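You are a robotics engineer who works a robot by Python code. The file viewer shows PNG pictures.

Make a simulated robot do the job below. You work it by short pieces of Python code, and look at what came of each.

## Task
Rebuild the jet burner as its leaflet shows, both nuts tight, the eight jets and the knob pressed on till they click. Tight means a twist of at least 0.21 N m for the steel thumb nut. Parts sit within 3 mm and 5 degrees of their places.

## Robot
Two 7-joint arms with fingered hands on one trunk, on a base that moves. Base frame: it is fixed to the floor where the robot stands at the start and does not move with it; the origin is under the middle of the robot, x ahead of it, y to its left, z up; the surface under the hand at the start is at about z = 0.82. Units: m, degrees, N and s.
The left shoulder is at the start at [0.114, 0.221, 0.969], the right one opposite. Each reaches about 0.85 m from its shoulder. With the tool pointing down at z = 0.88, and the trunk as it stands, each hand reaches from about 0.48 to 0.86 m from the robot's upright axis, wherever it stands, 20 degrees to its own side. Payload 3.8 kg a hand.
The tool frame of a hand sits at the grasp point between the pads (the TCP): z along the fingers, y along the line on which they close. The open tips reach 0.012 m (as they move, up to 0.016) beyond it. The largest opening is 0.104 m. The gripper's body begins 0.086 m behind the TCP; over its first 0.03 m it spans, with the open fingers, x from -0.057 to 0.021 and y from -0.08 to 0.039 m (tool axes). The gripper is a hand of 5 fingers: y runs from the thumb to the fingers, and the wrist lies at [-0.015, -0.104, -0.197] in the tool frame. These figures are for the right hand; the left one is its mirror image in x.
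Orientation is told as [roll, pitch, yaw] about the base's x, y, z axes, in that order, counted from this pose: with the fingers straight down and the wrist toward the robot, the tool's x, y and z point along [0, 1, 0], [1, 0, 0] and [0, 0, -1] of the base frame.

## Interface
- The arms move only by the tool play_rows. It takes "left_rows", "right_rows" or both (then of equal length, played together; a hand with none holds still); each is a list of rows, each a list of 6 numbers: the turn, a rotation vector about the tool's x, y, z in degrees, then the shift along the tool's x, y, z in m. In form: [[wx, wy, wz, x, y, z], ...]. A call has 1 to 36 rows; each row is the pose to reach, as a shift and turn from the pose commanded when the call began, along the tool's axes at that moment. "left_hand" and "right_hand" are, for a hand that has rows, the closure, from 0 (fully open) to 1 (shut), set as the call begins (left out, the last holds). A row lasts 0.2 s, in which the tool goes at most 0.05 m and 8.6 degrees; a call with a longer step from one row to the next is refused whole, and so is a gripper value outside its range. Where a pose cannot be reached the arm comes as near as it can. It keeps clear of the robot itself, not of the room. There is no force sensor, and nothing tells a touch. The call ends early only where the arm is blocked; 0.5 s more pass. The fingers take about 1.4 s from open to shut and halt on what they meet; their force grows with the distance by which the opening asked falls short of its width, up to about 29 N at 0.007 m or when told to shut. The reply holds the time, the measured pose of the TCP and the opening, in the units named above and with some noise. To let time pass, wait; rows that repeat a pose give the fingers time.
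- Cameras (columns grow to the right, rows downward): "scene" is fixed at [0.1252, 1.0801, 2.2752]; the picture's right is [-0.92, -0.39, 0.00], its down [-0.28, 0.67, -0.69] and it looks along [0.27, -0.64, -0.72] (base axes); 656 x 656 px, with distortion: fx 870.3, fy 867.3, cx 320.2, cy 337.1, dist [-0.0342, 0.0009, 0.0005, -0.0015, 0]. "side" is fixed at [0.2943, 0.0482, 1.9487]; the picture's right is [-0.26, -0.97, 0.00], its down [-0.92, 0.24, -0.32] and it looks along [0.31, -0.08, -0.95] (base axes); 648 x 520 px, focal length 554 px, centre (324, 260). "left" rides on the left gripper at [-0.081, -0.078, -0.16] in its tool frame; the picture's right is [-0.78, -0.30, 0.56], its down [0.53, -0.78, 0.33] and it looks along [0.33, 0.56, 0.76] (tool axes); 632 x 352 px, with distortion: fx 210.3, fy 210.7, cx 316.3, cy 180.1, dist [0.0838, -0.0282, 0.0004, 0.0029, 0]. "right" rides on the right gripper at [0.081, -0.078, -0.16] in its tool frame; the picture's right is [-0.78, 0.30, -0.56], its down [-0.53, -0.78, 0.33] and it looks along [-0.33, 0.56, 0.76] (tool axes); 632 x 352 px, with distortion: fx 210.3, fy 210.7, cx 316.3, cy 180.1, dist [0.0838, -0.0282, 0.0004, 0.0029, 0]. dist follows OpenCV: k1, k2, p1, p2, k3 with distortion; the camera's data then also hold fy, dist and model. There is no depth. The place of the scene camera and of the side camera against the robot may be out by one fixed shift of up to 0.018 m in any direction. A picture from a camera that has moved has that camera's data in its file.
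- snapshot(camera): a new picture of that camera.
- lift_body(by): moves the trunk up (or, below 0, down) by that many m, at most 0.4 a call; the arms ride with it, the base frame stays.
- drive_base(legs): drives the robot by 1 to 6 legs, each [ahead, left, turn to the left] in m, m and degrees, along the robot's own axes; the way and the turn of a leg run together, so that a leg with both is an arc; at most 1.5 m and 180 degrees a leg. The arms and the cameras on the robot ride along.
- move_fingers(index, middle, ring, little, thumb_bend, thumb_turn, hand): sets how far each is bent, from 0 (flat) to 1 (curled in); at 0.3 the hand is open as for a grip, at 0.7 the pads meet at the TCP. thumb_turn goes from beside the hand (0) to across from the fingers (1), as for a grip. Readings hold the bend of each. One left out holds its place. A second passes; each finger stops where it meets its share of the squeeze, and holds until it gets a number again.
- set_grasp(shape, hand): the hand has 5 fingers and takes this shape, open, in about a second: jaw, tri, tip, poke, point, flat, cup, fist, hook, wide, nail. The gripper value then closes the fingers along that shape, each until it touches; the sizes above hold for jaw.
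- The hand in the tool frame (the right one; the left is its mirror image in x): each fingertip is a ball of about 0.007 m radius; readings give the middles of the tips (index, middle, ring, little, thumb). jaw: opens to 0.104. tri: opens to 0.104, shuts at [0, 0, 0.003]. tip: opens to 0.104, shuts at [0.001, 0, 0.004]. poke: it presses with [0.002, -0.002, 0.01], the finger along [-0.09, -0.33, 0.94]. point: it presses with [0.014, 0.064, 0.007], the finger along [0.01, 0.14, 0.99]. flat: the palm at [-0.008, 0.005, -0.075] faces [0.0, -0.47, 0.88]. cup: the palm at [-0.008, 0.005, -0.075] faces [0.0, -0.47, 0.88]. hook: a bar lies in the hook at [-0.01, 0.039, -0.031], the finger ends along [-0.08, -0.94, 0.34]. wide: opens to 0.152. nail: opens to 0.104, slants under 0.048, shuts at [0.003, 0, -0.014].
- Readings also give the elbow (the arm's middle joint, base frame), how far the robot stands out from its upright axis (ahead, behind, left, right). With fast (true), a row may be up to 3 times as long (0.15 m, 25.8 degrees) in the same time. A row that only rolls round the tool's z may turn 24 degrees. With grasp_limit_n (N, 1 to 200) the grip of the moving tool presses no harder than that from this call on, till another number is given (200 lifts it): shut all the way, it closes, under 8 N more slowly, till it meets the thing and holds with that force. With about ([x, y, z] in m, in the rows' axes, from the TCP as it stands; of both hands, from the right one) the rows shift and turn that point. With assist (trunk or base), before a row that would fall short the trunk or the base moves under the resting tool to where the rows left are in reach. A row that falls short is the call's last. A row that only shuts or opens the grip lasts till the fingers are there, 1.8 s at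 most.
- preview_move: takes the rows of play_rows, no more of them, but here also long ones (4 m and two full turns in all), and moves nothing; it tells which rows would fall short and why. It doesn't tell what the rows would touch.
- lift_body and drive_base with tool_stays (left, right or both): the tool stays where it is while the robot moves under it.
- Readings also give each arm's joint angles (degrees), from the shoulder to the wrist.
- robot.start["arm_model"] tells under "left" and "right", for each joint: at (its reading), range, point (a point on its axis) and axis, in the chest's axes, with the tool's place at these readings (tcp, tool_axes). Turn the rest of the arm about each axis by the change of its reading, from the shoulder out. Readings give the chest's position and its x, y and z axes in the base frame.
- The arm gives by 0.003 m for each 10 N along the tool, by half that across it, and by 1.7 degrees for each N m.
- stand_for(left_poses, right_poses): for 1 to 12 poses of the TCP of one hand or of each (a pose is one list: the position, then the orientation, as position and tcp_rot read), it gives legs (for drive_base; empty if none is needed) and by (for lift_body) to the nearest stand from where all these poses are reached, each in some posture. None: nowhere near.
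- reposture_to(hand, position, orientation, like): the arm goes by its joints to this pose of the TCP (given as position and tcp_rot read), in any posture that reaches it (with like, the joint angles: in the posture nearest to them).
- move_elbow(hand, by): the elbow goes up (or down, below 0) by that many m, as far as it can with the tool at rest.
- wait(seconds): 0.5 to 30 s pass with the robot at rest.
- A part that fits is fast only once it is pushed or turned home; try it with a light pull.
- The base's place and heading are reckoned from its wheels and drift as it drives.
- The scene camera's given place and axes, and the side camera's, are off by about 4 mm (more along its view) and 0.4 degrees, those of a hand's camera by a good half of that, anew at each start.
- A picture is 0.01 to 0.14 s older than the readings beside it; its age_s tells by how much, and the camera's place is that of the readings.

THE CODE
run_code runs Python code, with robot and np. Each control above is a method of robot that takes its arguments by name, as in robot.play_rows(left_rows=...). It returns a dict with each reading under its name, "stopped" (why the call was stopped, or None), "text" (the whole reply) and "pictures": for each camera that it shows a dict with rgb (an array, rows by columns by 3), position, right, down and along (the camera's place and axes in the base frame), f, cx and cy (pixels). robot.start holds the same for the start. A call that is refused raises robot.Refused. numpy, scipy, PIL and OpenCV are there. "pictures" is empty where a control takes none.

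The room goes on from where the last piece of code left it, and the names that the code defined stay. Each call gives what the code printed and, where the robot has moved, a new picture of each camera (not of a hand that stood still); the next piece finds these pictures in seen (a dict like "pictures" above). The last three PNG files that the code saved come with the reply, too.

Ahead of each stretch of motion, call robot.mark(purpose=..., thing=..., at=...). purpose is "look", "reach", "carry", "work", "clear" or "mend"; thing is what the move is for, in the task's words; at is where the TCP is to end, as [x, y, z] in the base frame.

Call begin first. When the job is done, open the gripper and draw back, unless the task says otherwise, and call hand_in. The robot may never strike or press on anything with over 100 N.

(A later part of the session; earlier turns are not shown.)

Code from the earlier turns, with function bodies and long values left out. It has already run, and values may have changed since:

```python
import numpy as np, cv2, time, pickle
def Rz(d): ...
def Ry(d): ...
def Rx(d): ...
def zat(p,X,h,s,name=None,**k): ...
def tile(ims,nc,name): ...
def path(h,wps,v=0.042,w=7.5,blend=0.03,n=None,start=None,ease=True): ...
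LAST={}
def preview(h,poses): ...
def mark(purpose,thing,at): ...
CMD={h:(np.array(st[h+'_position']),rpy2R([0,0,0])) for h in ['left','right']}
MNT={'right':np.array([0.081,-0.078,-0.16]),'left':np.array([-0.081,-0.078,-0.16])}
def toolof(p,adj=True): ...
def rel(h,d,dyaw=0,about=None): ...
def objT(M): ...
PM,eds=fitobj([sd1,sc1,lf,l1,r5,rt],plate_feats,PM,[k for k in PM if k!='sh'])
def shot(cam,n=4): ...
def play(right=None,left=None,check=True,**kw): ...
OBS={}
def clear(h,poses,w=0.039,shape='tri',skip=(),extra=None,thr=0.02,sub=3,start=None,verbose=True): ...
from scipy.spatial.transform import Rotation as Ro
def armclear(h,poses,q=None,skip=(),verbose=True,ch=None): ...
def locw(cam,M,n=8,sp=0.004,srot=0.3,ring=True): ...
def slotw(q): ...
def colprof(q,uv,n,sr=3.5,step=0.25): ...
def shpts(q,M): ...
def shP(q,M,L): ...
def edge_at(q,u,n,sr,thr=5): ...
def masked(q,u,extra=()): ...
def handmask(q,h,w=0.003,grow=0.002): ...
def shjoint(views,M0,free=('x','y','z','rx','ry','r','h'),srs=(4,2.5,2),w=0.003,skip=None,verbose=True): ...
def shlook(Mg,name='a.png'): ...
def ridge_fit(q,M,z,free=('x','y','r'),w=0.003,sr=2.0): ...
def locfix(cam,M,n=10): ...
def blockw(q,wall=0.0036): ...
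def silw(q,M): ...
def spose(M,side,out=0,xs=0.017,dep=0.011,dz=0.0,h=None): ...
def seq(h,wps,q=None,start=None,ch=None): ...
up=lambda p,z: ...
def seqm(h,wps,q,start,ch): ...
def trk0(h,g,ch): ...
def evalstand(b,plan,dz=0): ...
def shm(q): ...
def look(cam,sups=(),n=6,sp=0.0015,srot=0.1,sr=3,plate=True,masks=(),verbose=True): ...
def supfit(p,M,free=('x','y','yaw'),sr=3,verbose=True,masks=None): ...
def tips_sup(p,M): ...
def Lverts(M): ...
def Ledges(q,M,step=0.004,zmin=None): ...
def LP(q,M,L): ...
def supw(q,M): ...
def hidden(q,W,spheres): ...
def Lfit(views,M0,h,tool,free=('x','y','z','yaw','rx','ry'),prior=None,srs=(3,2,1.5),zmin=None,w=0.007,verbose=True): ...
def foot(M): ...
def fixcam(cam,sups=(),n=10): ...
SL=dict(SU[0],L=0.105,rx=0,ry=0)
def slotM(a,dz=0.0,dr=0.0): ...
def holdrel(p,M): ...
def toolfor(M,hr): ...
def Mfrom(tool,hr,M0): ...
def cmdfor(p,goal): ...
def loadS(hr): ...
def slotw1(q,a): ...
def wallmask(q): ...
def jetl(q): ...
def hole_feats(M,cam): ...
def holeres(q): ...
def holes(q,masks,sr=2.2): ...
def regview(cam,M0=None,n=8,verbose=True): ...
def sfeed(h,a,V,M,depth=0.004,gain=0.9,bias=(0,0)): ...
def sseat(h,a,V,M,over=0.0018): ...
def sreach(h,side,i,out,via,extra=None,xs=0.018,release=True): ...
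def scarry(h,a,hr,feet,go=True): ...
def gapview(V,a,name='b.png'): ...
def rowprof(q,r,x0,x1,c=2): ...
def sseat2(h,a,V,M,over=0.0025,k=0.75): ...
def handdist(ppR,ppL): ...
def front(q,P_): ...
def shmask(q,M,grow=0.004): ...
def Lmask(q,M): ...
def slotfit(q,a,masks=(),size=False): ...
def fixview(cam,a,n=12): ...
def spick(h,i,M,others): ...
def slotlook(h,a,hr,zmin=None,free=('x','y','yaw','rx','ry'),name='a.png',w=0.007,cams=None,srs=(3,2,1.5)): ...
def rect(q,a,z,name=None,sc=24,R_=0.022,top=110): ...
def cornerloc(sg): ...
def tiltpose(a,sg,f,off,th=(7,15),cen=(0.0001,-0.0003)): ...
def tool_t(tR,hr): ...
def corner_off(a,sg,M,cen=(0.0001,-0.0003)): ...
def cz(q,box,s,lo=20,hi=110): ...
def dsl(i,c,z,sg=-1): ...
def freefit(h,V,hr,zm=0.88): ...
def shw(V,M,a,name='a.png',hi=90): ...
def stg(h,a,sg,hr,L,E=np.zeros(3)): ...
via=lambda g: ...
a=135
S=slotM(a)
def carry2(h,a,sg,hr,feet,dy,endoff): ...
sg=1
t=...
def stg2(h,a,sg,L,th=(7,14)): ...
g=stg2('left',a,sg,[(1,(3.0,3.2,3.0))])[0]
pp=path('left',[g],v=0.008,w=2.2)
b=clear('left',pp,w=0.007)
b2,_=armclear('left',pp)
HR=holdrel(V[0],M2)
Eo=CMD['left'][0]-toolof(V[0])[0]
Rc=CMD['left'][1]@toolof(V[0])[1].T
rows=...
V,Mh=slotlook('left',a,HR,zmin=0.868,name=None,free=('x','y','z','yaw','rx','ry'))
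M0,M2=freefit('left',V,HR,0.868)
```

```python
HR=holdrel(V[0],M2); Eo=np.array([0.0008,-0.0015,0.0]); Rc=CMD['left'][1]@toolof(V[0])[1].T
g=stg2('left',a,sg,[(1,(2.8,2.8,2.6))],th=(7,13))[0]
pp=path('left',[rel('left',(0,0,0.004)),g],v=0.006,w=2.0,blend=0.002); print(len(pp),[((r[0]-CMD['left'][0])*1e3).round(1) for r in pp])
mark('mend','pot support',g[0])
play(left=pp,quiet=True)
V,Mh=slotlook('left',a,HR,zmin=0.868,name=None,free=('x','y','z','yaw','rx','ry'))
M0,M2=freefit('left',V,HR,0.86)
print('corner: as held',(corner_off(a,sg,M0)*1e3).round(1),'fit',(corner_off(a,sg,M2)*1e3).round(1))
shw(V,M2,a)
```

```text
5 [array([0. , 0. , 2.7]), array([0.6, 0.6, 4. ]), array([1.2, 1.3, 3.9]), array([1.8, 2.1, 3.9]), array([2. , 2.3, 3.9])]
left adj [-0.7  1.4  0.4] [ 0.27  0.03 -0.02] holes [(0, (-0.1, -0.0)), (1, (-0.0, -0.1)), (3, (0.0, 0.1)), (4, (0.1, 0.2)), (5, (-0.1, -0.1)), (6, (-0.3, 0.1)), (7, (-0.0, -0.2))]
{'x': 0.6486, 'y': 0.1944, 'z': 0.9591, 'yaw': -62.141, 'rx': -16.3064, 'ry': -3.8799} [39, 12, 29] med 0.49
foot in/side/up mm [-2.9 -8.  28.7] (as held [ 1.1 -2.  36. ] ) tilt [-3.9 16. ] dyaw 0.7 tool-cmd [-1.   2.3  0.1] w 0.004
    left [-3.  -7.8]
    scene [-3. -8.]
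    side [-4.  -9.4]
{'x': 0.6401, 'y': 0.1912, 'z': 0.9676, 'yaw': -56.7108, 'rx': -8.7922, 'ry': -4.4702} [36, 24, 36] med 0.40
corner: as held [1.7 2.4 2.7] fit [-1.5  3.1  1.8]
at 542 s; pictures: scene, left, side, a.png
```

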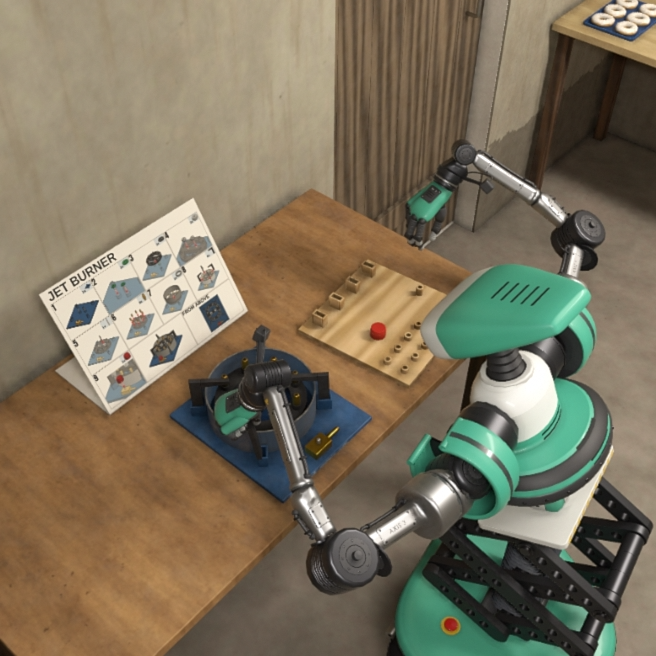

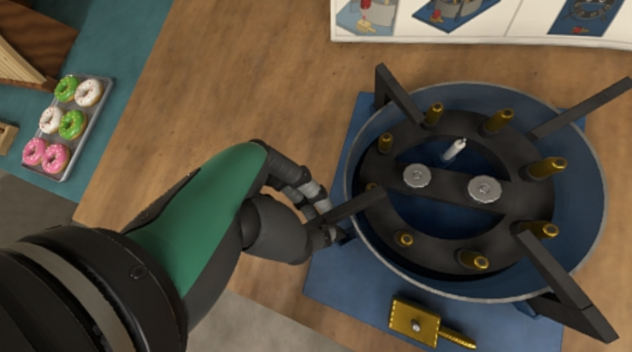

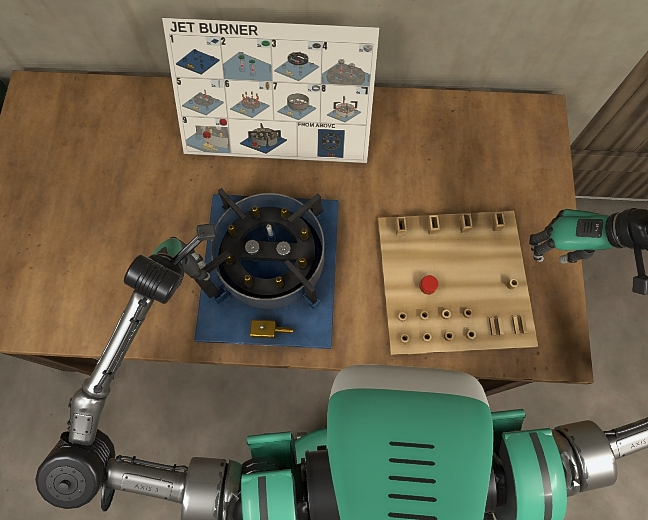

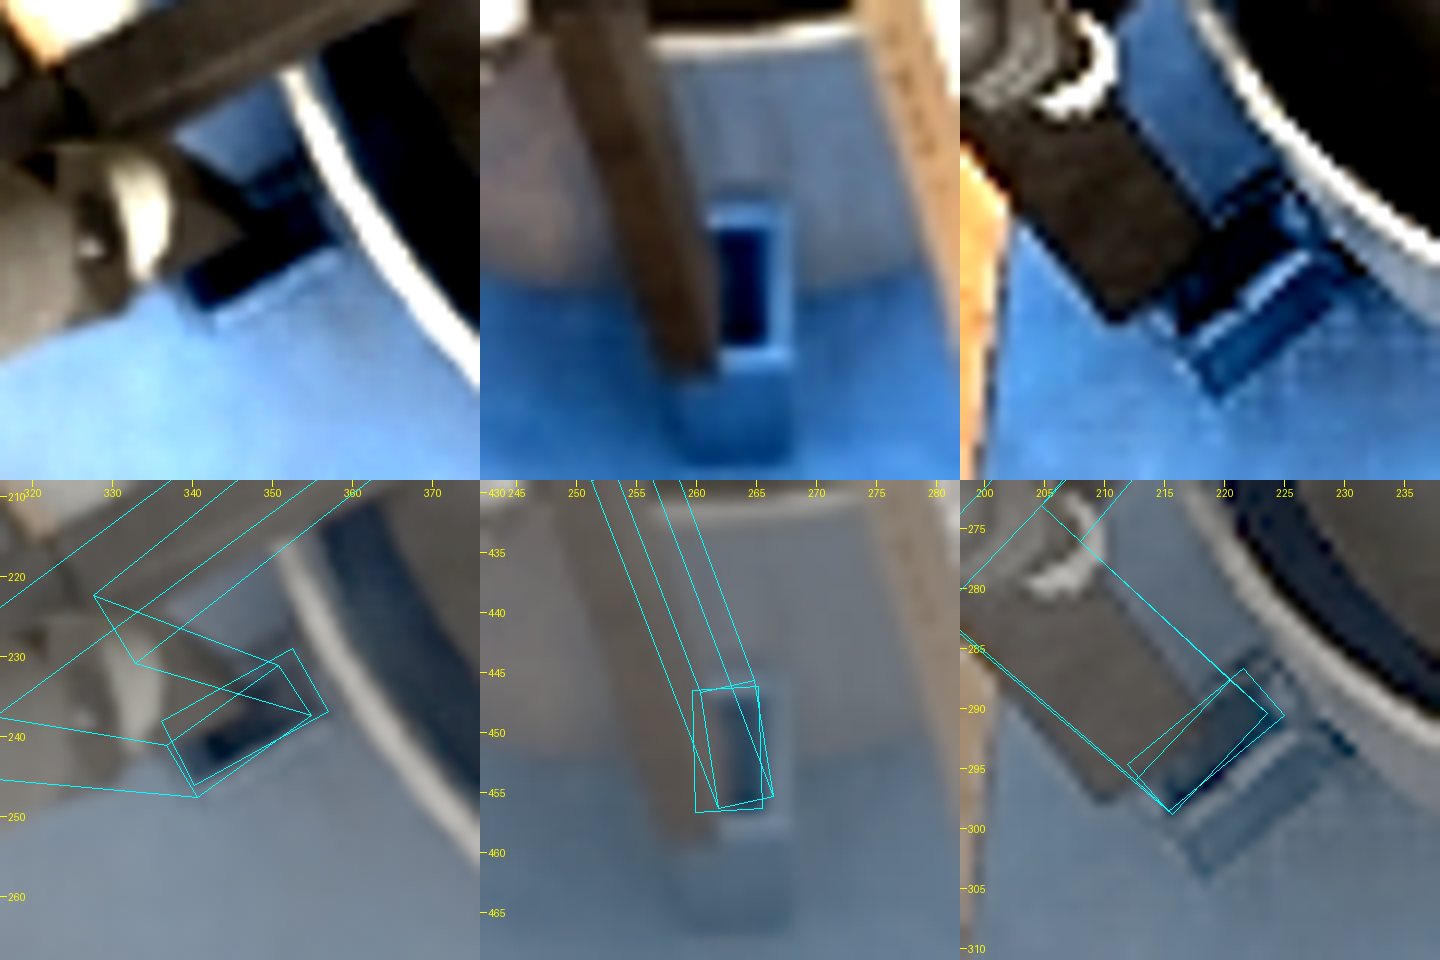

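```python
print(LAST['left_fingertips'],LAST['left_width'],{k:LAST[k] for k in LAST if 'bend' in k or 'finger' in k and 'tips' not in k})
tool=toolof(V[0]); pc=tool[0]+tool[1]@np.array([0,-0.001,0.004])
def swing(M,drx,dry,about):
    t,R=objT(M); dR=R@Rx(drx)@Ry(dry)@R.T; t2=about+dR@(t-about); R2=dR@R
    return Mfrom((t2,R2),(np.zeros(3),np.eye(3)),SL)
best=[]
for drx in(3,6):
    for dry in(4,7):
        Mi=swing(M0,drx,dry,pc); m,D=Lfit(V,Mi,'left',tool,zmin=0.86,prior={'x':.003,'y':.003,'z':.003,'yaw':3,'rx':4,'ry':4},srs=(4,3,2,1.5)); best.append(m); print((corner_off(a,sg,m)*1e3).round(1))
M2=best[-1]; print(tips_sup(V[0],M2))
c=objT(M2)[0]+[0.005,-0.02,-0.045]
tile([zat(q,c,55 if q['cam'] in MNT else 35,5 if q['cam'] in MNT else 7.5,None,gamma=0.5,lines=l) for ln in(0,1) for q in V for l in [(supw(q,M2)+slotw1(q,a)) if ln else None]],3,'a.png')
```

```text
[[-0.0093, 0.0092, 0.0044], [0.0092, 0.0097, 0.0055], [0.0247, -0.0071, -0.0584], [0.0355, -0.0082, -0.0651], [0.0006, -0.0136, 0.0039]] 0.004 {'left_bend': [0.67, 0.68, 0.97, 0.98, 0.68, 1.0], 'right_bend': [0.6, 0.59, 0.95, 0.96, 0.59, 1.0]}
{'x': 0.6485, 'y': 0.1942, 'z': 0.9662, 'yaw': -65.9158, 'rx': -7.6102, 'ry': -0.8294} [61, 49, 60] med 0.14
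[-8.6 -6.9 -0. ]
{'x': 0.6485, 'y': 0.1942, 'z': 0.9662, 'yaw': -65.9192, 'rx': -7.6107, 'ry': -0.8192} [61, 49, 60] med 0.14
[-8.6 -6.9 -0. ]
{'x': 0.6485, 'y': 0.1942, 'z': 0.9662, 'yaw': -65.9097, 'rx': -7.6059, 'ry': -0.8292} [61, 49, 60] med 0.14
[-8.6 -6.9 -0. ]
{'x': 0.6485, 'y': 0.1942, 'z': 0.9662, 'yaw': -65.9101, 'rx': -7.6058, 'ry': -0.8221} [61, 49, 60] med 0.14
[-8.6 -6.9 -0. ]
index [29.2 11.4 -7.6] | middle [ 11.4  11.7 -13. ] | thumb [ 18.7 -11.1  -6.2]
at 542 s; pictures: a.png
```

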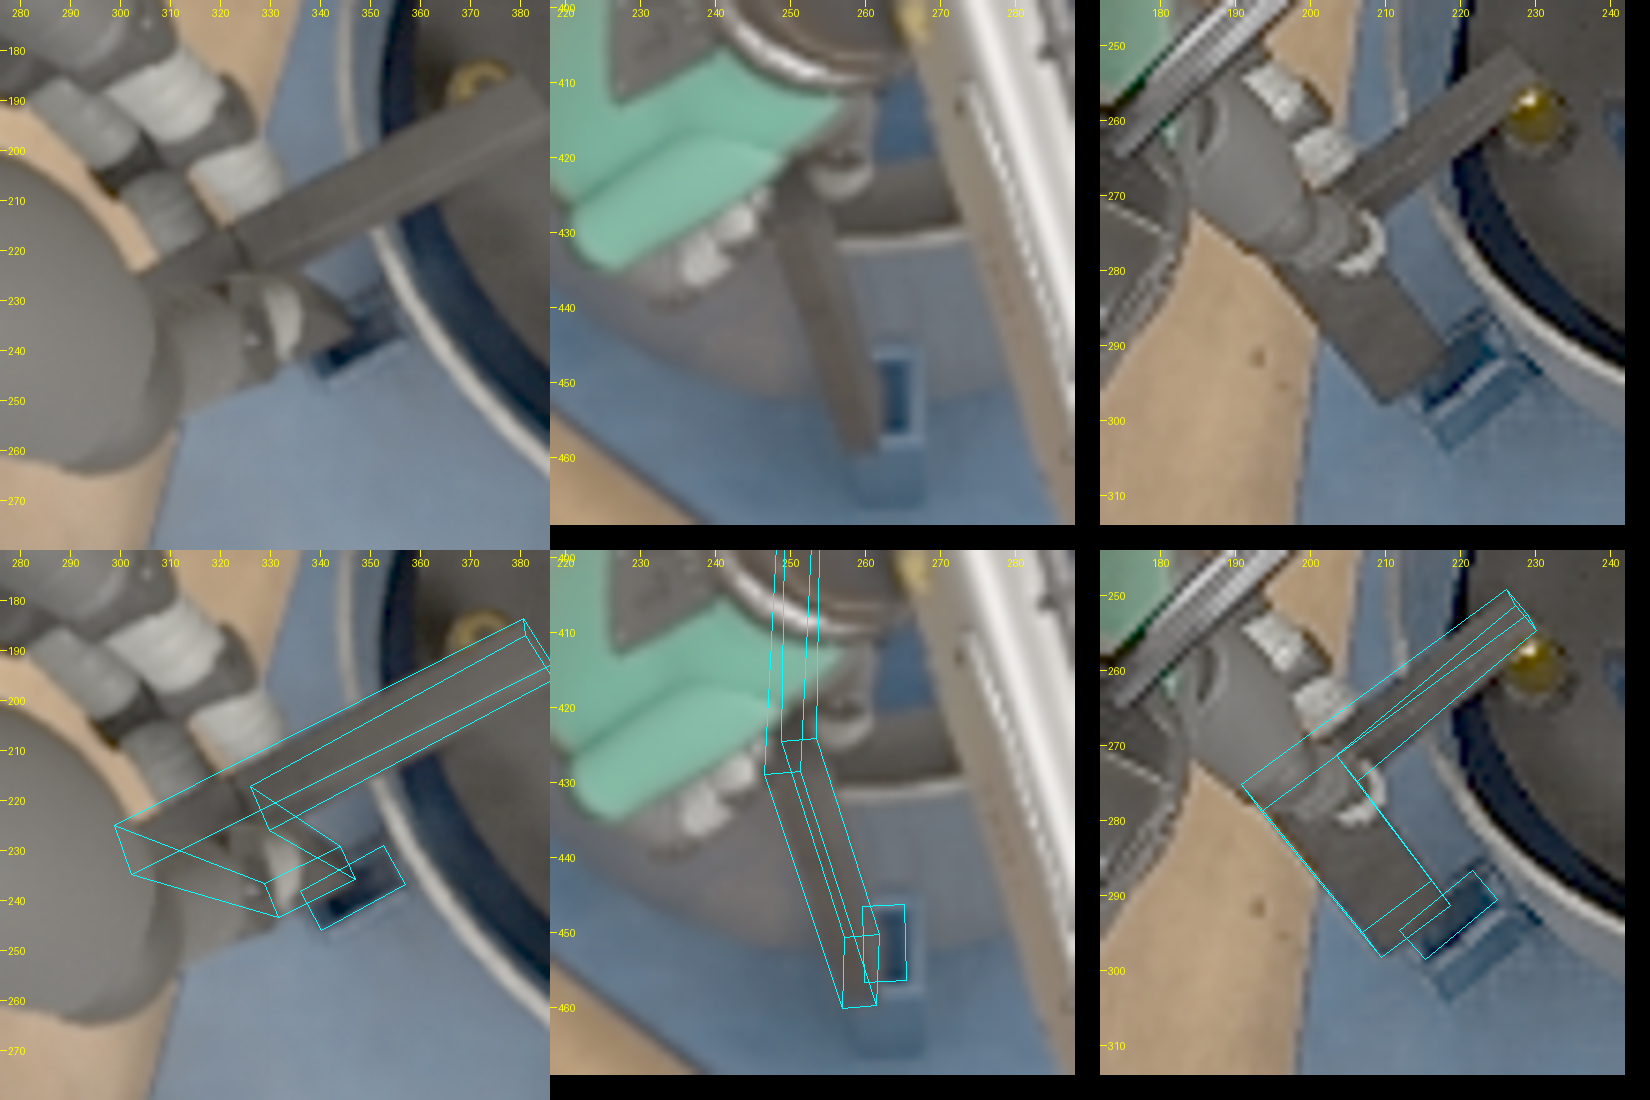

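```python
HR=holdrel(V[0],M2)
mark('mend','pot support',CMD['left'][0])
play(left=[CMD['left']],lh=1.0,grasp_limit_n=18,quiet=True)
print(LAST['left_fingertips'],LAST['left_width'],LAST['left_bend'])
def meas(h,a,sg,zm=0.86,name='a.png',starts=((0,0),)):
    global V,M0,M2
    V=[regview(c,Mfrom(CMD[h],HR,SL),verbose=False) if c in MNT else fixview(c,a) for c in (h,'scene','side')]
    tool=toolof(V[0]); pc=tool[0]+tool[1]@np.array([0,-0.001,0.004]); M0=Mfrom(tool,HR,SL); best=None
    for drx,dry in starts:
        m,D=Lfit(V,swing(M0,drx,dry,pc),h,tool,zmin=zm,prior={'x':.003,'y':.003,'z':.003,'yaw':3,'rx':4,'ry':4},srs=(4,3,2,1.5),verbose=False)
        r=np.concatenate([((E-LP(q,m,K)[0])*LP(q,m,K)[1]).sum(1) for q,K,E in D if len(K)]); sc=(np.abs(r)<0.4).sum()
        if best is None or sc>best[0]: best=(sc,m,len(r),np.median(np.abs(r)))
    M2=best[1]; Rs=objT(slotM(a))[1]; Rl=Rs.T@objT(M2)[1]
    print('inliers',best[0],'/',best[2],'med %.2f'%best[3],'corner as held',(corner_off(a,sg,M0)*1e3).round(1),'fit',(corner_off(a,sg,M2)*1e3).round(1),'tilt',np.degrees(Rl[:2,2]).round(1),'yaw %.1f'%np.degrees(np.arctan2(Rl[1,0],Rl[0,0])))
    print('tool-cmd',((tool[0]-CMD[h][0])*1e3).round(1),'w',LAST[h+'_width'],tips_sup(V[0],M2))
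    if name: shw(V,M2,a,name)
ST=[(0,0),(4,0),(-4,0),(0,4),(0,-4),(4,4),(-4,-4)]
meas('left',a,sg,starts=ST)
```

```text
[[-0.0102, 0.0078, 0.0029], [0.011, 0.0076, 0.0048], [0.0247, -0.0066, -0.0616], [0.0363, -0.0073, -0.0679], [-0.0004, -0.0129, 0.0021]] 0.0024 [0.69, 0.69, 1.0, 1.0, 0.68, 1.0]
inliers 136 / 165 med 0.18 corner as held [-7.9 -6.8 -0. ] fit [-11.5   1.2   0.5] tilt [ 1.6 13. ] yaw -4.5
tool-cmd [-0.8  1.9  0.1] w 0.0024 index [29.4  9.3 -3.3] | middle [  9.5   9.1 -10.7] | thumb [ 19.4 -11.3  -4.3]
at 543 s; pictures: scene, side, a.png
```

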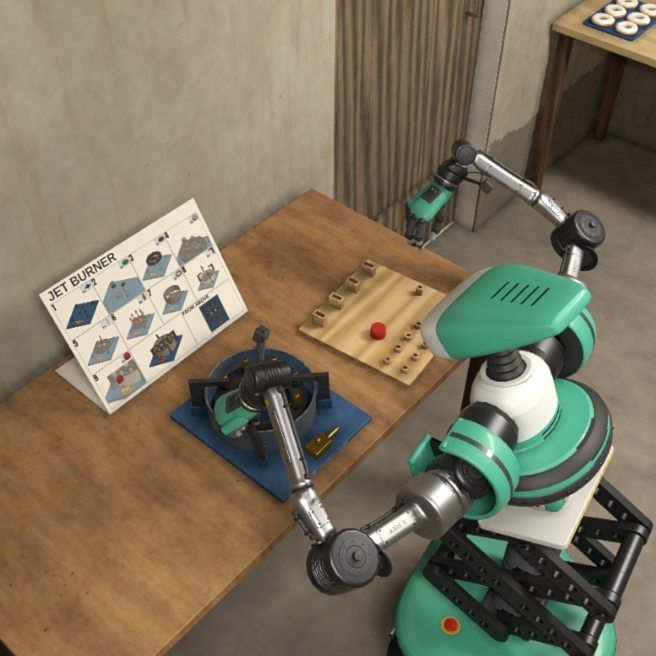

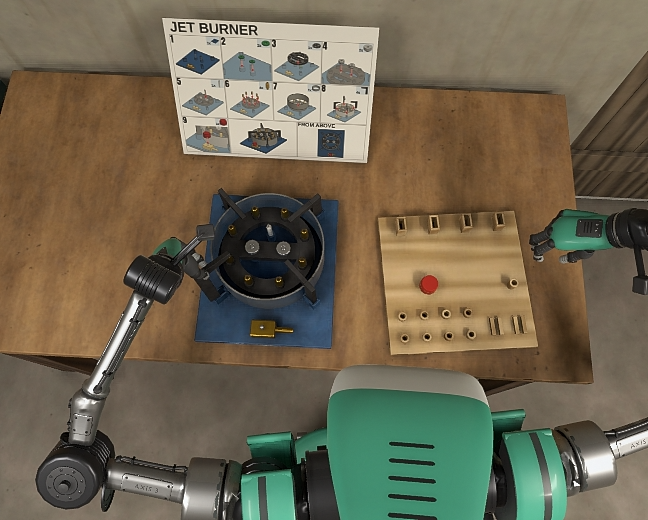

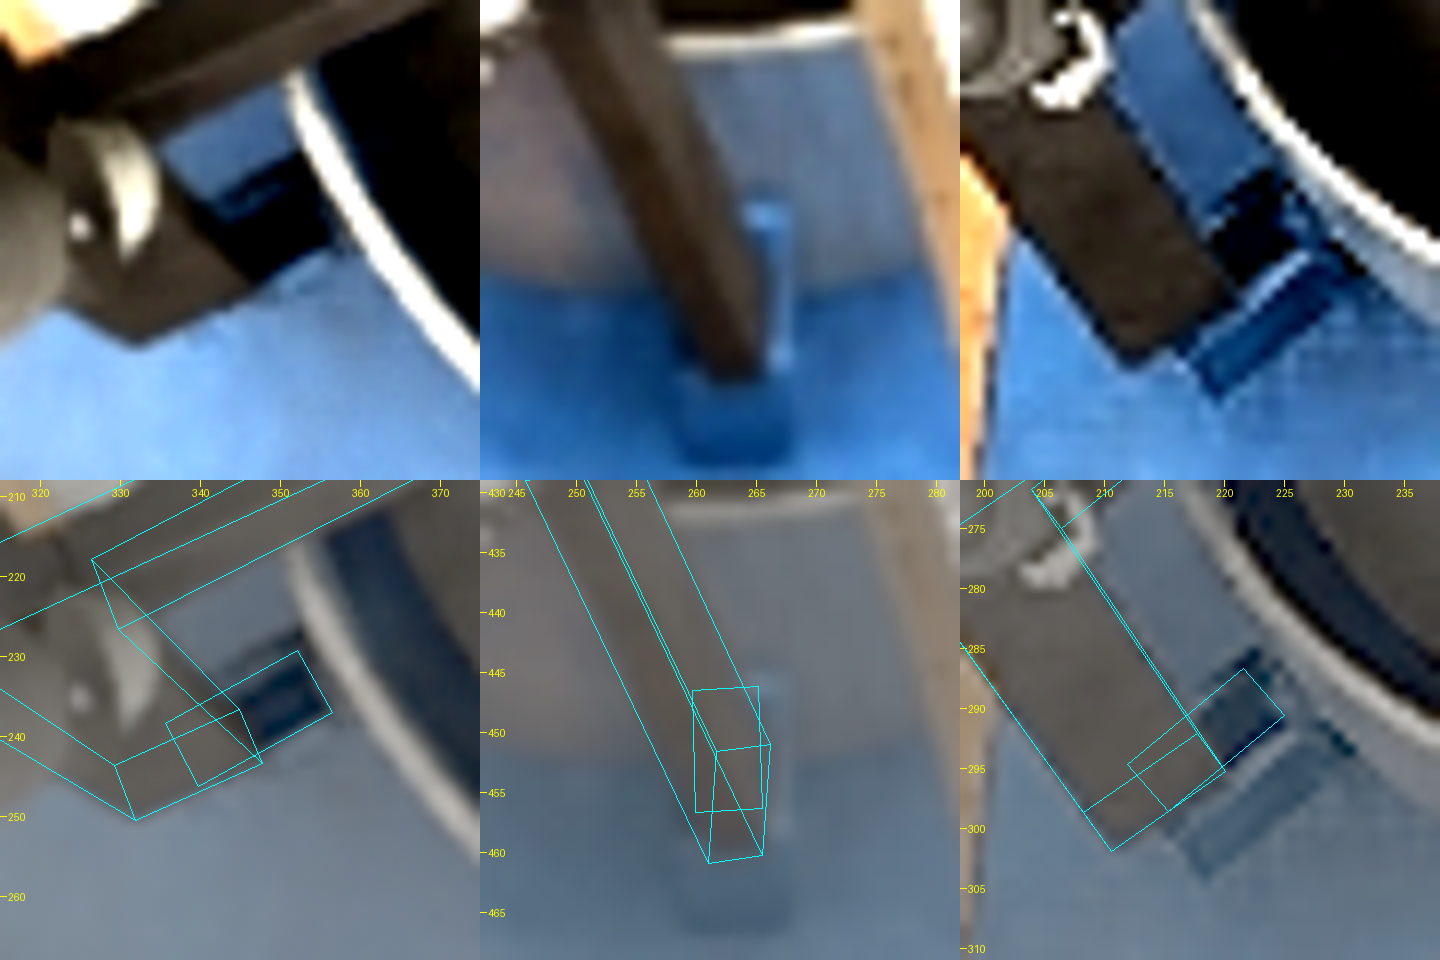

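```python
from scipy.spatial.transform import Slerp
Rs=objT(S)[1]; t,R=objT(M2); cl=np.array([0.0103,sg*SL['T']/2,-SL['L']]); cw=t+R@cl; print('contact',(Rs.T@(cw-foot(S))*1e3).round(1))
HR0=(np.array([0.0185,-0.0012,-0.0088]),np.diag([-1.,1,-1]))
def objpose(anchor_local,anchor_world,ty,tx,yaw=0):
    Rn=Rs@Rz(yaw)@Ry(ty)@Rx(-sg*tx); return anchor_world-Rn@anchor_local,Rn
Eo=CMD['left'][0]-toolof(V[0])[0]; Rc=CMD['left'][1]@toolof(V[0])[1].T
g=tool_t(objpose(cl,cw,2,8),HR0); g=(g[0]+Eo+[0,0,-0.001],Rc@g[1])
pp=path('left',[g],v=0.004,w=3); print(len(pp),((g[0]-CMD['left'][0])*1e3).round(1),np.degrees(Ro.from_matrix(Rs.T@g[1]@CMD['left'][1].T@Rs).as_rotvec()).round(1))
print(preview('left',pp)[:40]); clear('left',pp,w=0.007); armclear('left',pp); None
```

```text
contact [-13.1   2.8  31.3]
9 [-8.3 -4.9 -5.6] [ 8.3 16.3  2. ]
every row is in reach
left fingertips at
clear: 
left arm: table 107mm r1 | end q [ 145.   69.  -95.  116.   83. -107.   77.] elbow [0.4   0.393 1.051] maxerr 0.1
at 543 s; pictures: scene, side
```

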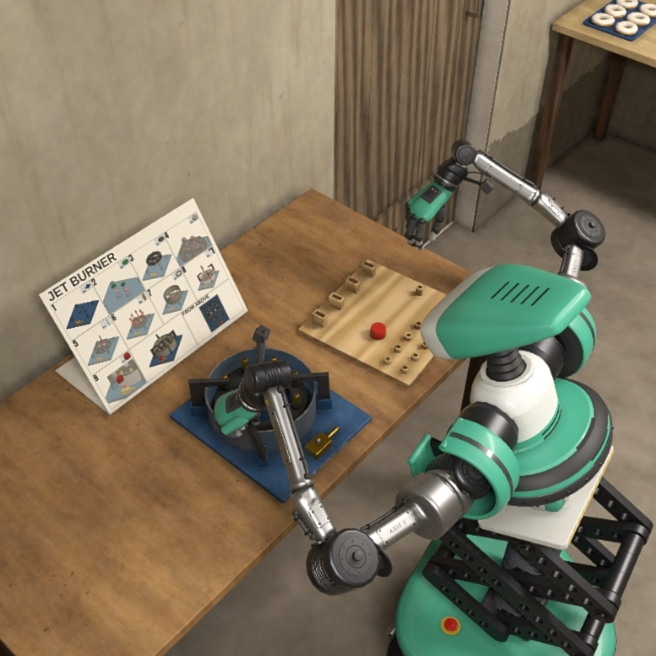

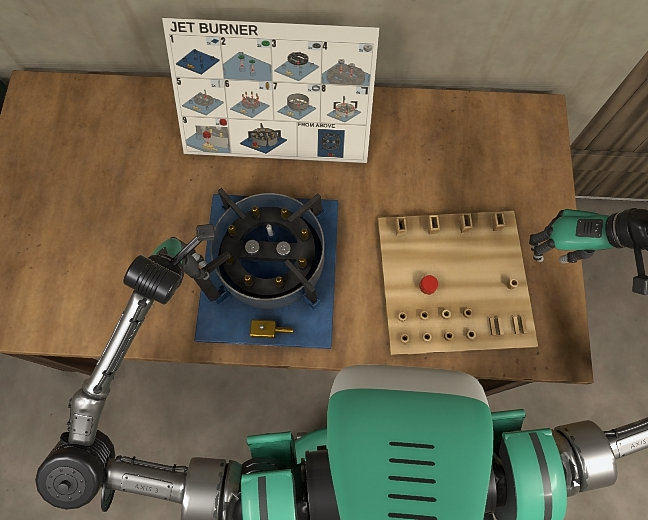

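```python
mark('mend','pot support',pp[-1][0])
play(left=pp,grasp_limit_n=2.5,quiet=True); print(LAST['left_fingertips'],LAST['left_width'],LAST['left_bend'])
play(left=[CMD['left']],lh=1.0,grasp_limit_n=18,quiet=True); print(LAST['left_fingertips'],LAST['left_width'],LAST['left_bend'])
HR=HR0; meas('left',a,sg,starts=ST)
```

```text
[[-0.0091, 0.0079, 0.004], [0.0083, 0.0084, 0.0046], [0.0246, -0.0055, -0.0603], [0.0372, -0.0066, -0.0662], [-0.0011, -0.0145, 0.0039]] 0.0024 [0.69, 0.69, 0.98, 0.99, 0.68, 1.0]
[[-0.0077, 0.0077, 0.0038], [0.0081, 0.0068, 0.005], [0.0244, -0.0058, -0.0617], [0.0359, -0.0055, -0.0677], [-0.0004, -0.0122, 0.0033]] 0.002 [0.69, 0.69, 1.0, 1.0, 0.68, 1.0]
inliers 104 / 124 med 0.13 corner as held [-11.3   2.2   1.6] fit [-12.1   2.    0.8] tilt [2.1 6.7] yaw 2.3
tool-cmd [-1.   1.9  2. ] w 0.002 index [ 26.7   9.6 -11.8] | middle [ 10.9   9.3 -13.1] | thumb [ 18.7 -10.  -10.9]
at 546 s; pictures: scene, left, side, a.png
```

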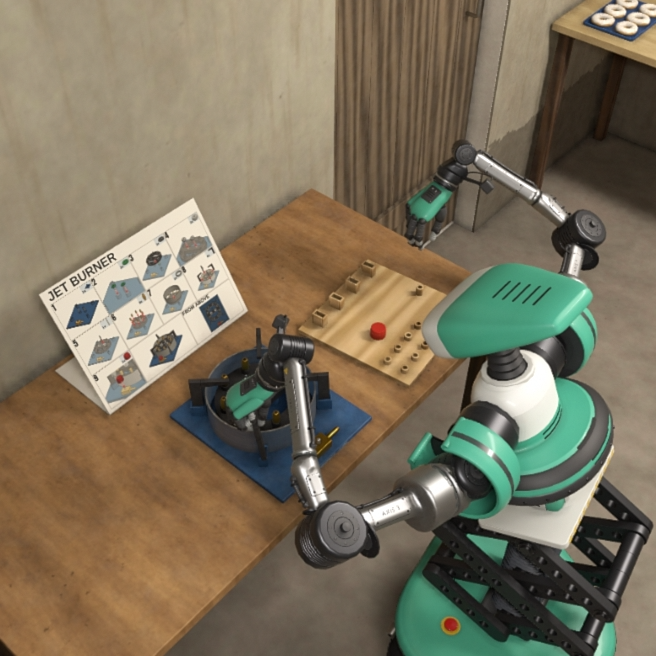

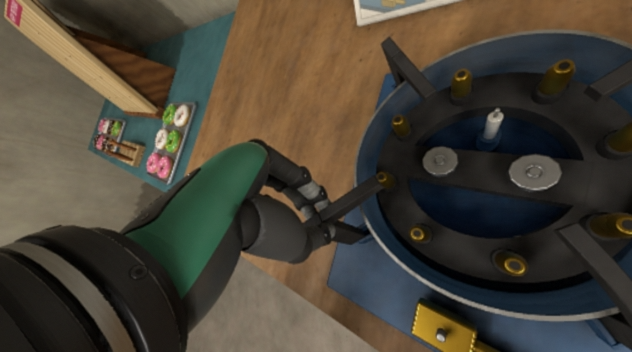

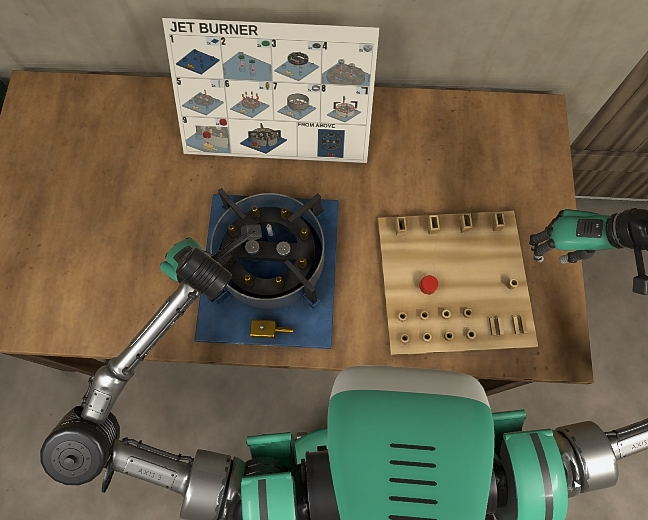

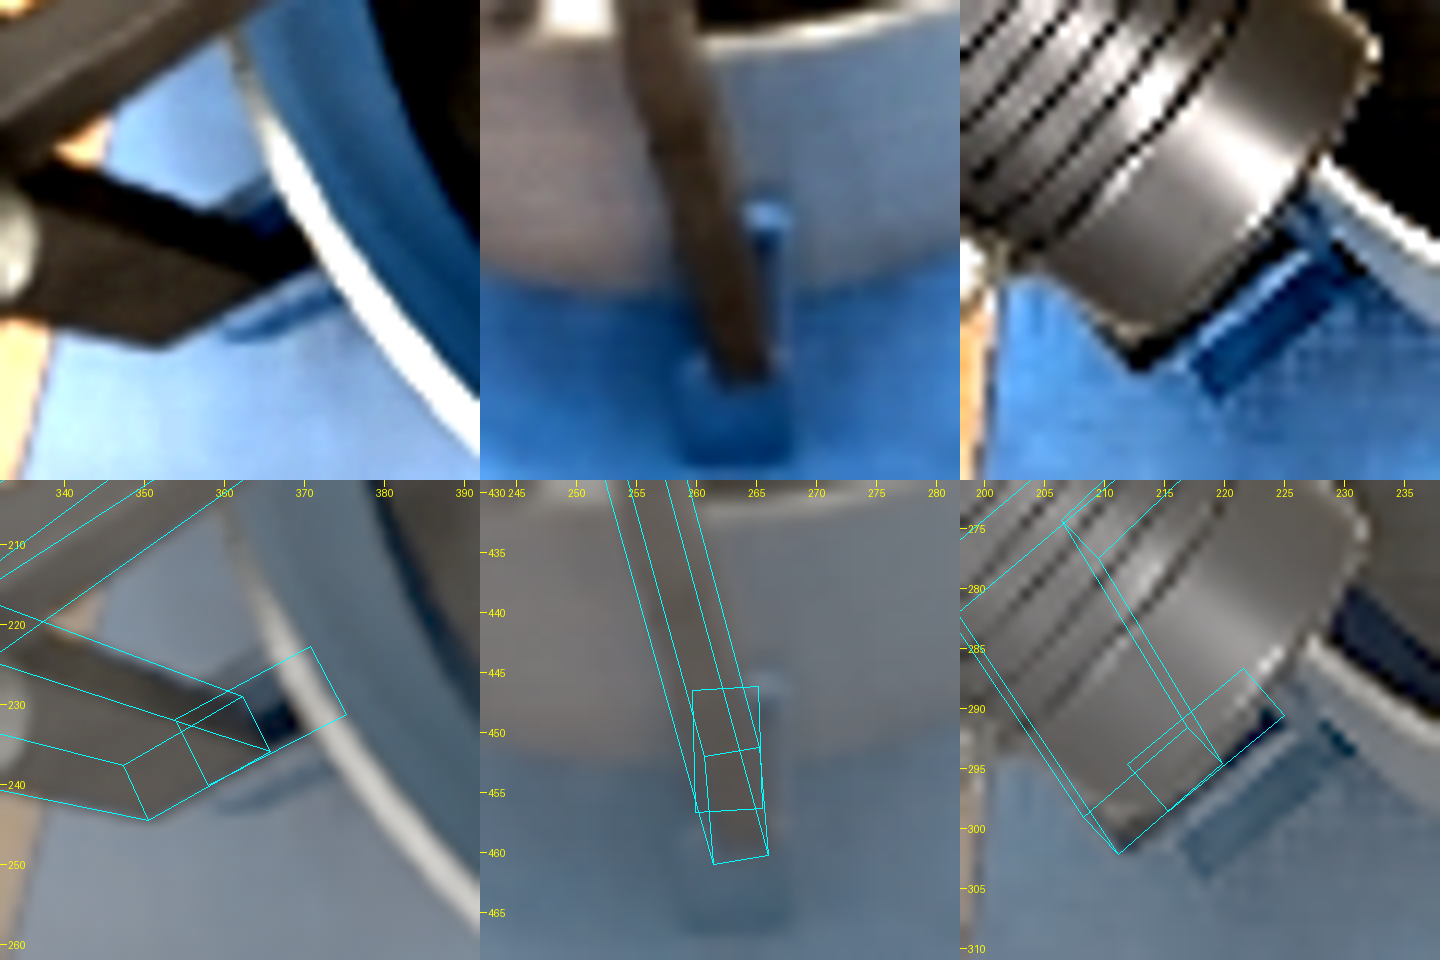

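```python
sh=OBS['shield']; d=sh[:,:2]-[PM['x'],PM['y']]; an=(np.degrees(np.arctan2(d[:,1],d[:,0]))-PM['yaw']-135+180)%360-180; m=np.abs(an)<8; print('shield r',np.hypot(*d[m].T).max(),sh[m,2].max())
HR=holdrel(V[0],M2); Eo=np.array([0.0009,-0.0019,0.0]); Rc=CMD['left'][1]@toolof(V[0])[1].T
ci=np.array([SL['Lw'],sg*SL['T']/2,-SL['L']])
def icw(off):  # off: gap to the inner wall, gap to the sg wall, height over the rim (fit's scale)
    return foot(S)+Rs@[0.0001+SL['Lw']/2+0.0005-off[0]*1e-3,-0.0003+sg*(SL['T']/2+0.0005-off[1]*1e-3),PM['qh']+off[2]*1e-3]
def ioff(M):
    t,R=objT(M); e=Rs.T@(t+R@ci-foot(S)); return np.array([0.0001+SL['Lw']/2+0.0005-e[0],SL['T']/2+0.0005-sg*(e[1]+0.0003),e[2]-PM['qh']])*1e3
def ist(L):
    o=[]
    for off,ty,tx in L:
        g=tool_t(objpose(ci,icw(off),ty,tx),HR); o.append((g[0]+Eo,Rc@g[1]))
    return o
print('inner corner',ioff(M2).round(1))
rows=[rel('left',(0,0,0.0025))]+ist([((12,2.0,1.4),2.5,7.5),((9,2.3,1.4),3.2,9),((6,2.6,1.0),3.8,10.5),((4.5,2.6,0.3),4,11),((4.3,2.6,-0.3),4,11)])
print([((r[0]-CMD['left'][0])*1e3).round(1) for r in rows])
mark('mend','pot support',rows[-1][0])
play(left=rows,quiet=True)
meas('left',a,sg,starts=ST); print('inner corner',ioff(M0).round(1),ioff(M2).round(1))
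```

```text
shield r 0.11360000000000003 0.902
inner corner [13.1  1.  -0.2]
[array([0. , 0. , 2.5]), array([ 1.2, -1.2,  3.4]), array([ 5.1, -3.9,  3.1]), array([ 8.8, -6.5,  2.3]), array([10.4, -7.7,  1.5]), array([10.5, -7.9,  0.9])]
inliers 113 / 137 med 0.14 corner as held [-3.2  2.9  0.8] fit [-2.4  5.1  1.7] tilt [ 4.  12.3] yaw -1.5
tool-cmd [-1.3  1.6 -0.5] w 0.0008 index [ 27.1  10.4 -12.4] | middle [ 11.5   9.5 -11.8] | thumb [ 18.2  -9.7 -11.8]
inner corner [ 4.3  3.  -0.9] [3.4 5.7 0.2]
at 547 s; pictures: scene, left, side, a.png
```

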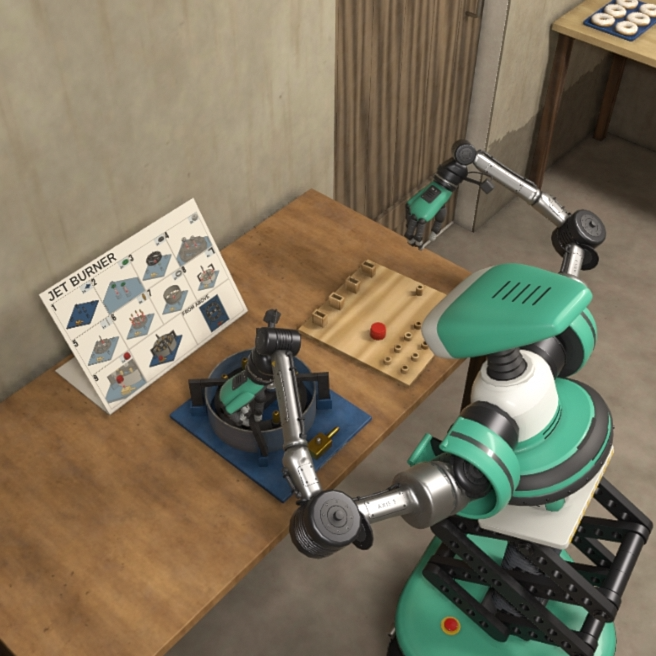

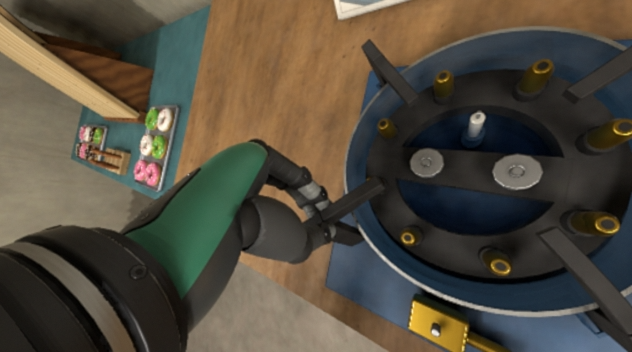

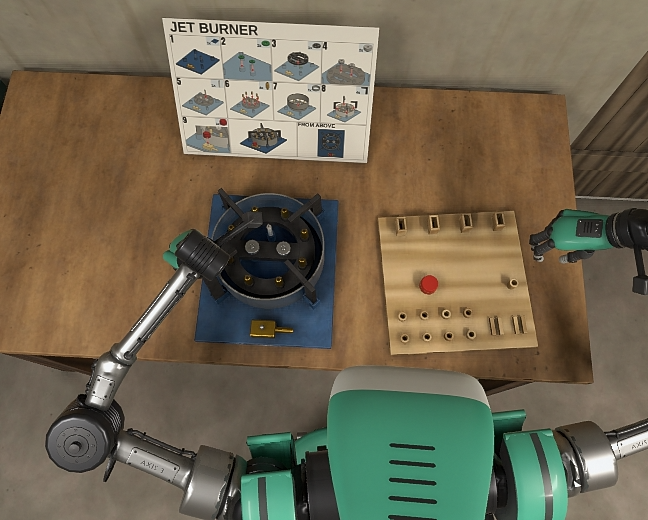

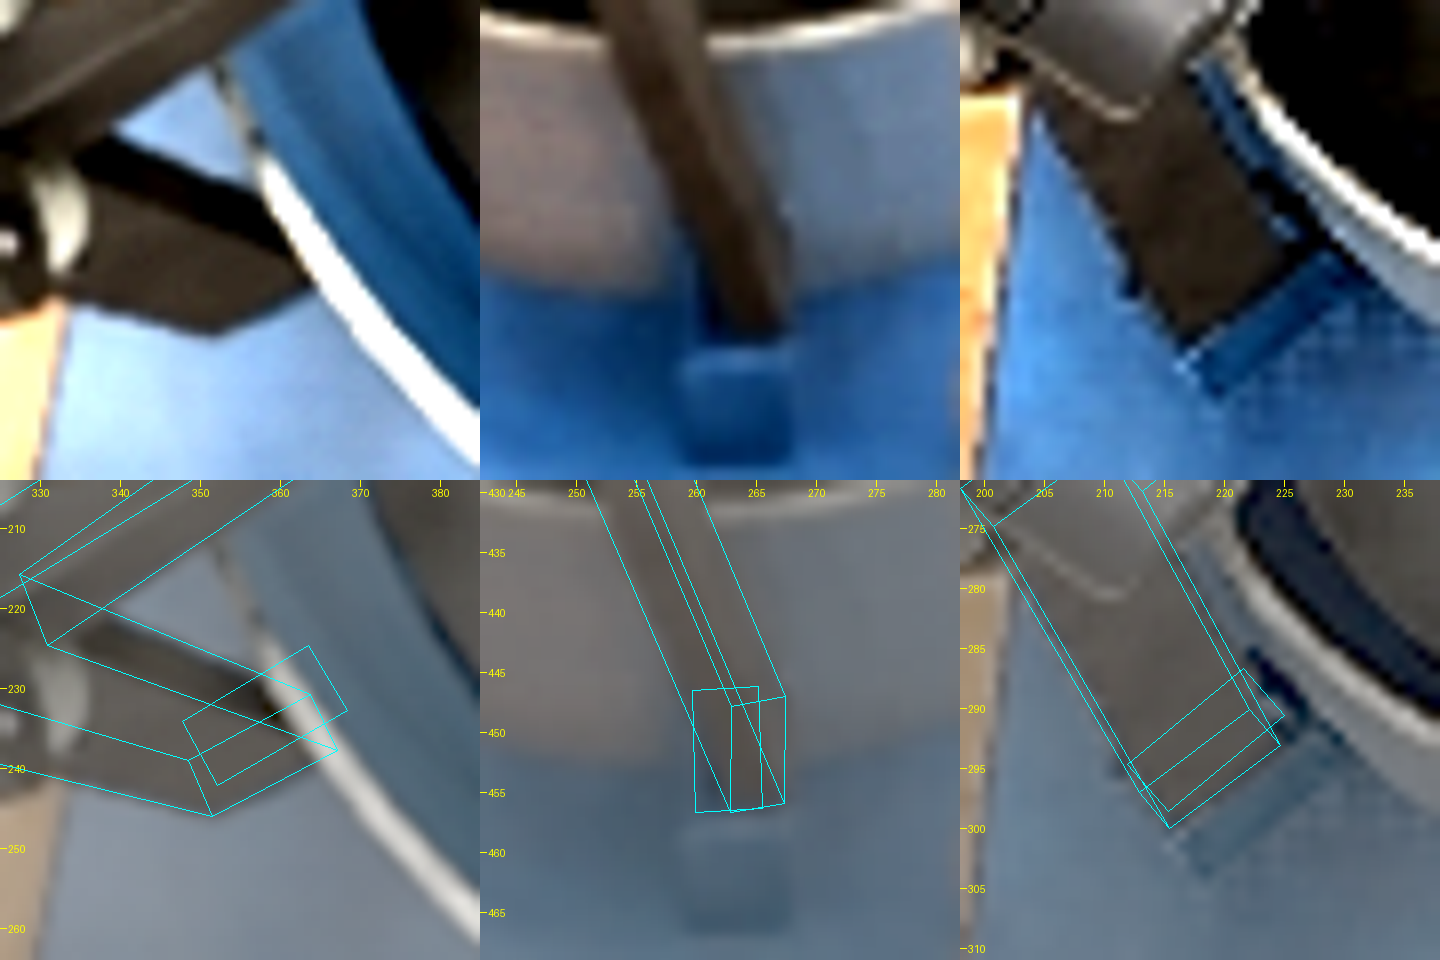

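```python
HR=holdrel(V[0],M2); Eo=CMD['left'][0]-toolof(V[0])[0]; Rc=CMD['left'][1]@toolof(V[0])[1].T
rows=ist([((3.2,3.6,-0.6),4,12.3),((3.0,2.2,-1.3),4,12.3),((1.6,1.0,-1.5),4,12.3),((-0.2,-0.4,-1.6),4,12.3),((-1.3,-1.3,-1.9),4,12.3)])
print([((r[0]-CMD['left'][0])*1e3).round(1) for r in rows])
mark('carry','pot support',rows[-1][0])
play(left=rows,quiet=True)
meas('left',a,sg,zm=0.866,starts=ST); print('inner corner',ioff(M0).round(1),ioff(M2).round(1))
```

```text
[array([ 1.7,  0.7, -0.7]), array([ 3. ,  1.2, -1.4]), array([ 4.7,  0.5, -1.6]), array([ 6.8, -0.5, -1.7]), array([ 8.1, -1.1, -2. ])]
inliers 87 / 102 med 0.18 corner as held [ 3.2 -0.2  3. ] fit [ 0.4  0.6 -0.5] tilt [ 4.8 13.5] yaw 0.5
tool-cmd [-1.4  0.5  2.7] w 0.0008 index [28.2  8.4 -8. ] | middle [12.5  7.6 -7.7] | thumb [ 19.  -11.6  -7.9]
inner corner [-2.2 -0.3  1.4] [ 0.7  0.4 -2.5]
at 549 s; pictures: scene, left, side, a.png
```

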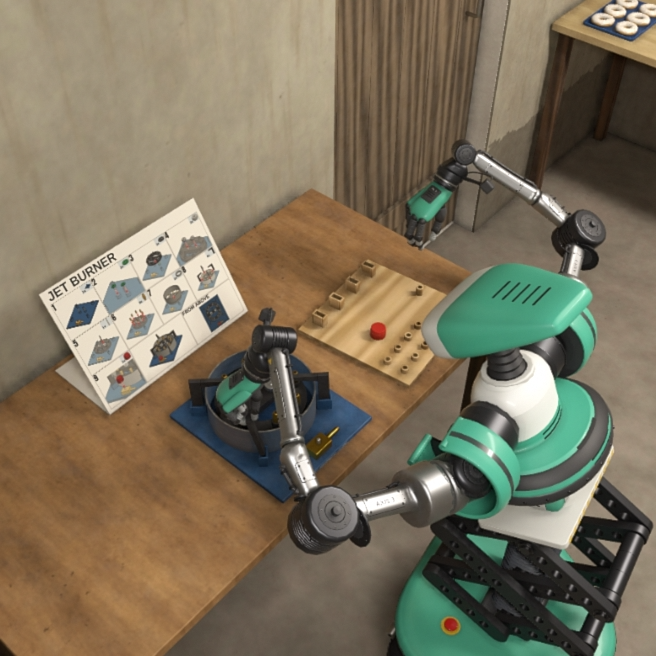

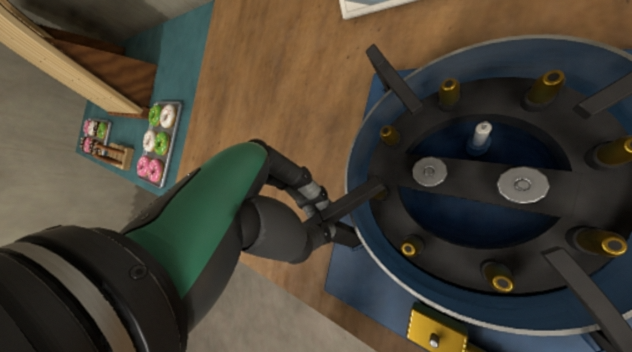

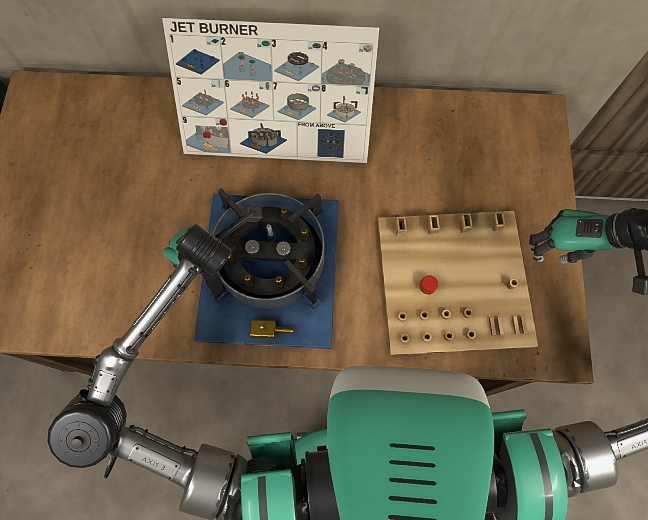

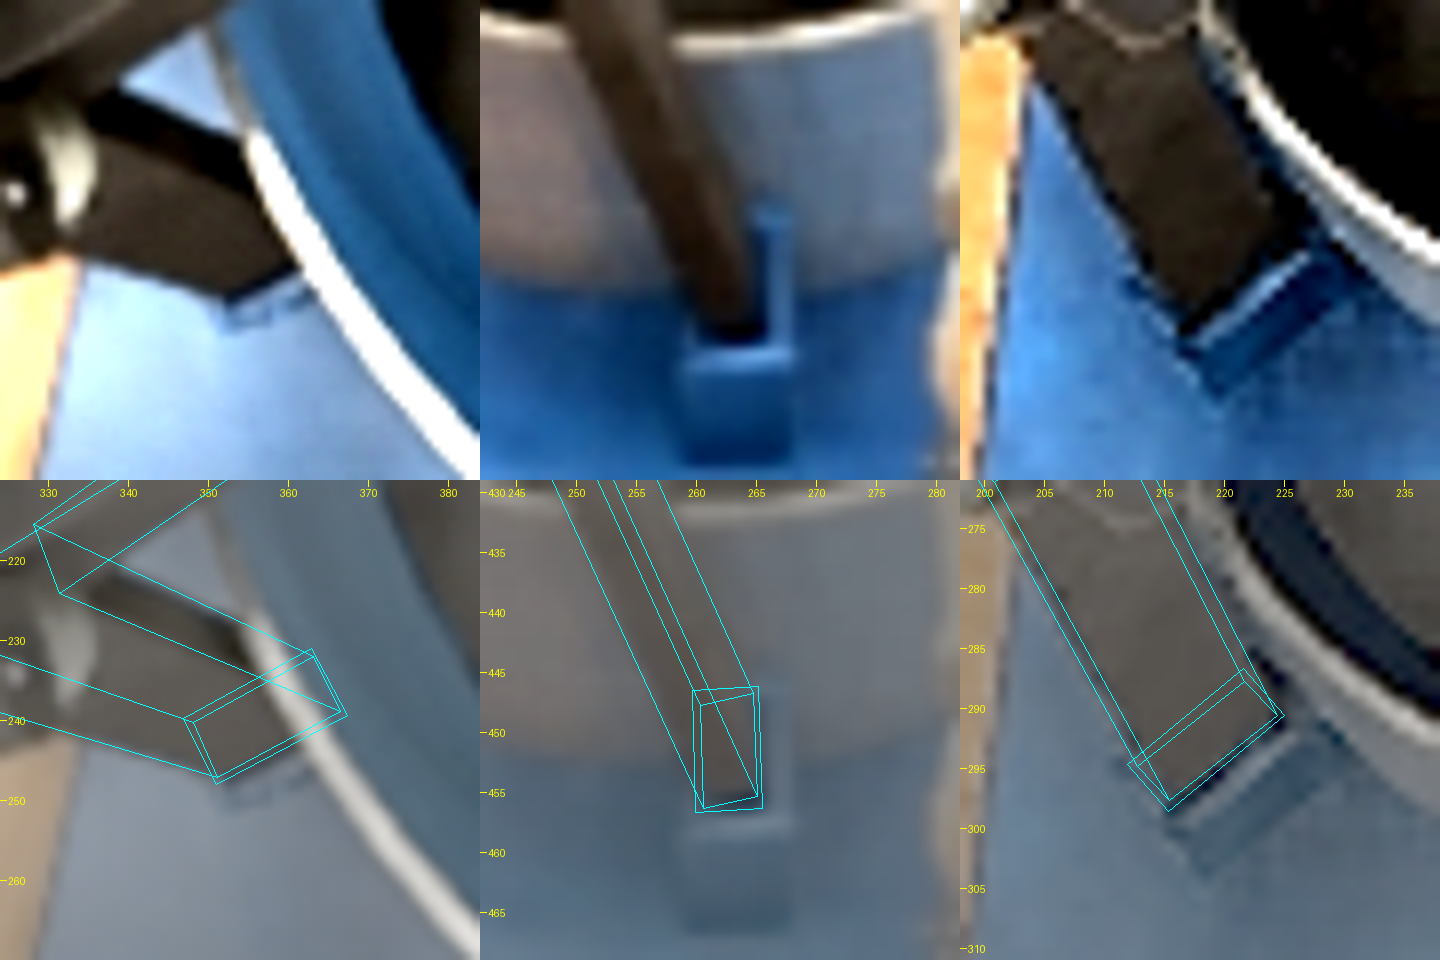

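```python
p=shot('left',1); print('raw tool-cmd',((toolof(p)[0]-CMD['left'][0])*1e3).round(1))
q=regview('left',M2,verbose=True); print(((toolof(q)[0]-CMD['left'][0])*1e3).round(1))
```

```text
raw tool-cmd [ 1.1  0.7 -0.5]
left adj [-2.5  0.1  3.5] [-0.11 -0.03  0.09] holes [(1, (1.1, -1.7)), (3, (2.5, -0.1))]
[-1.5  0.5  2.8]
at 549 s; pictures: none, as the robot has not moved
```

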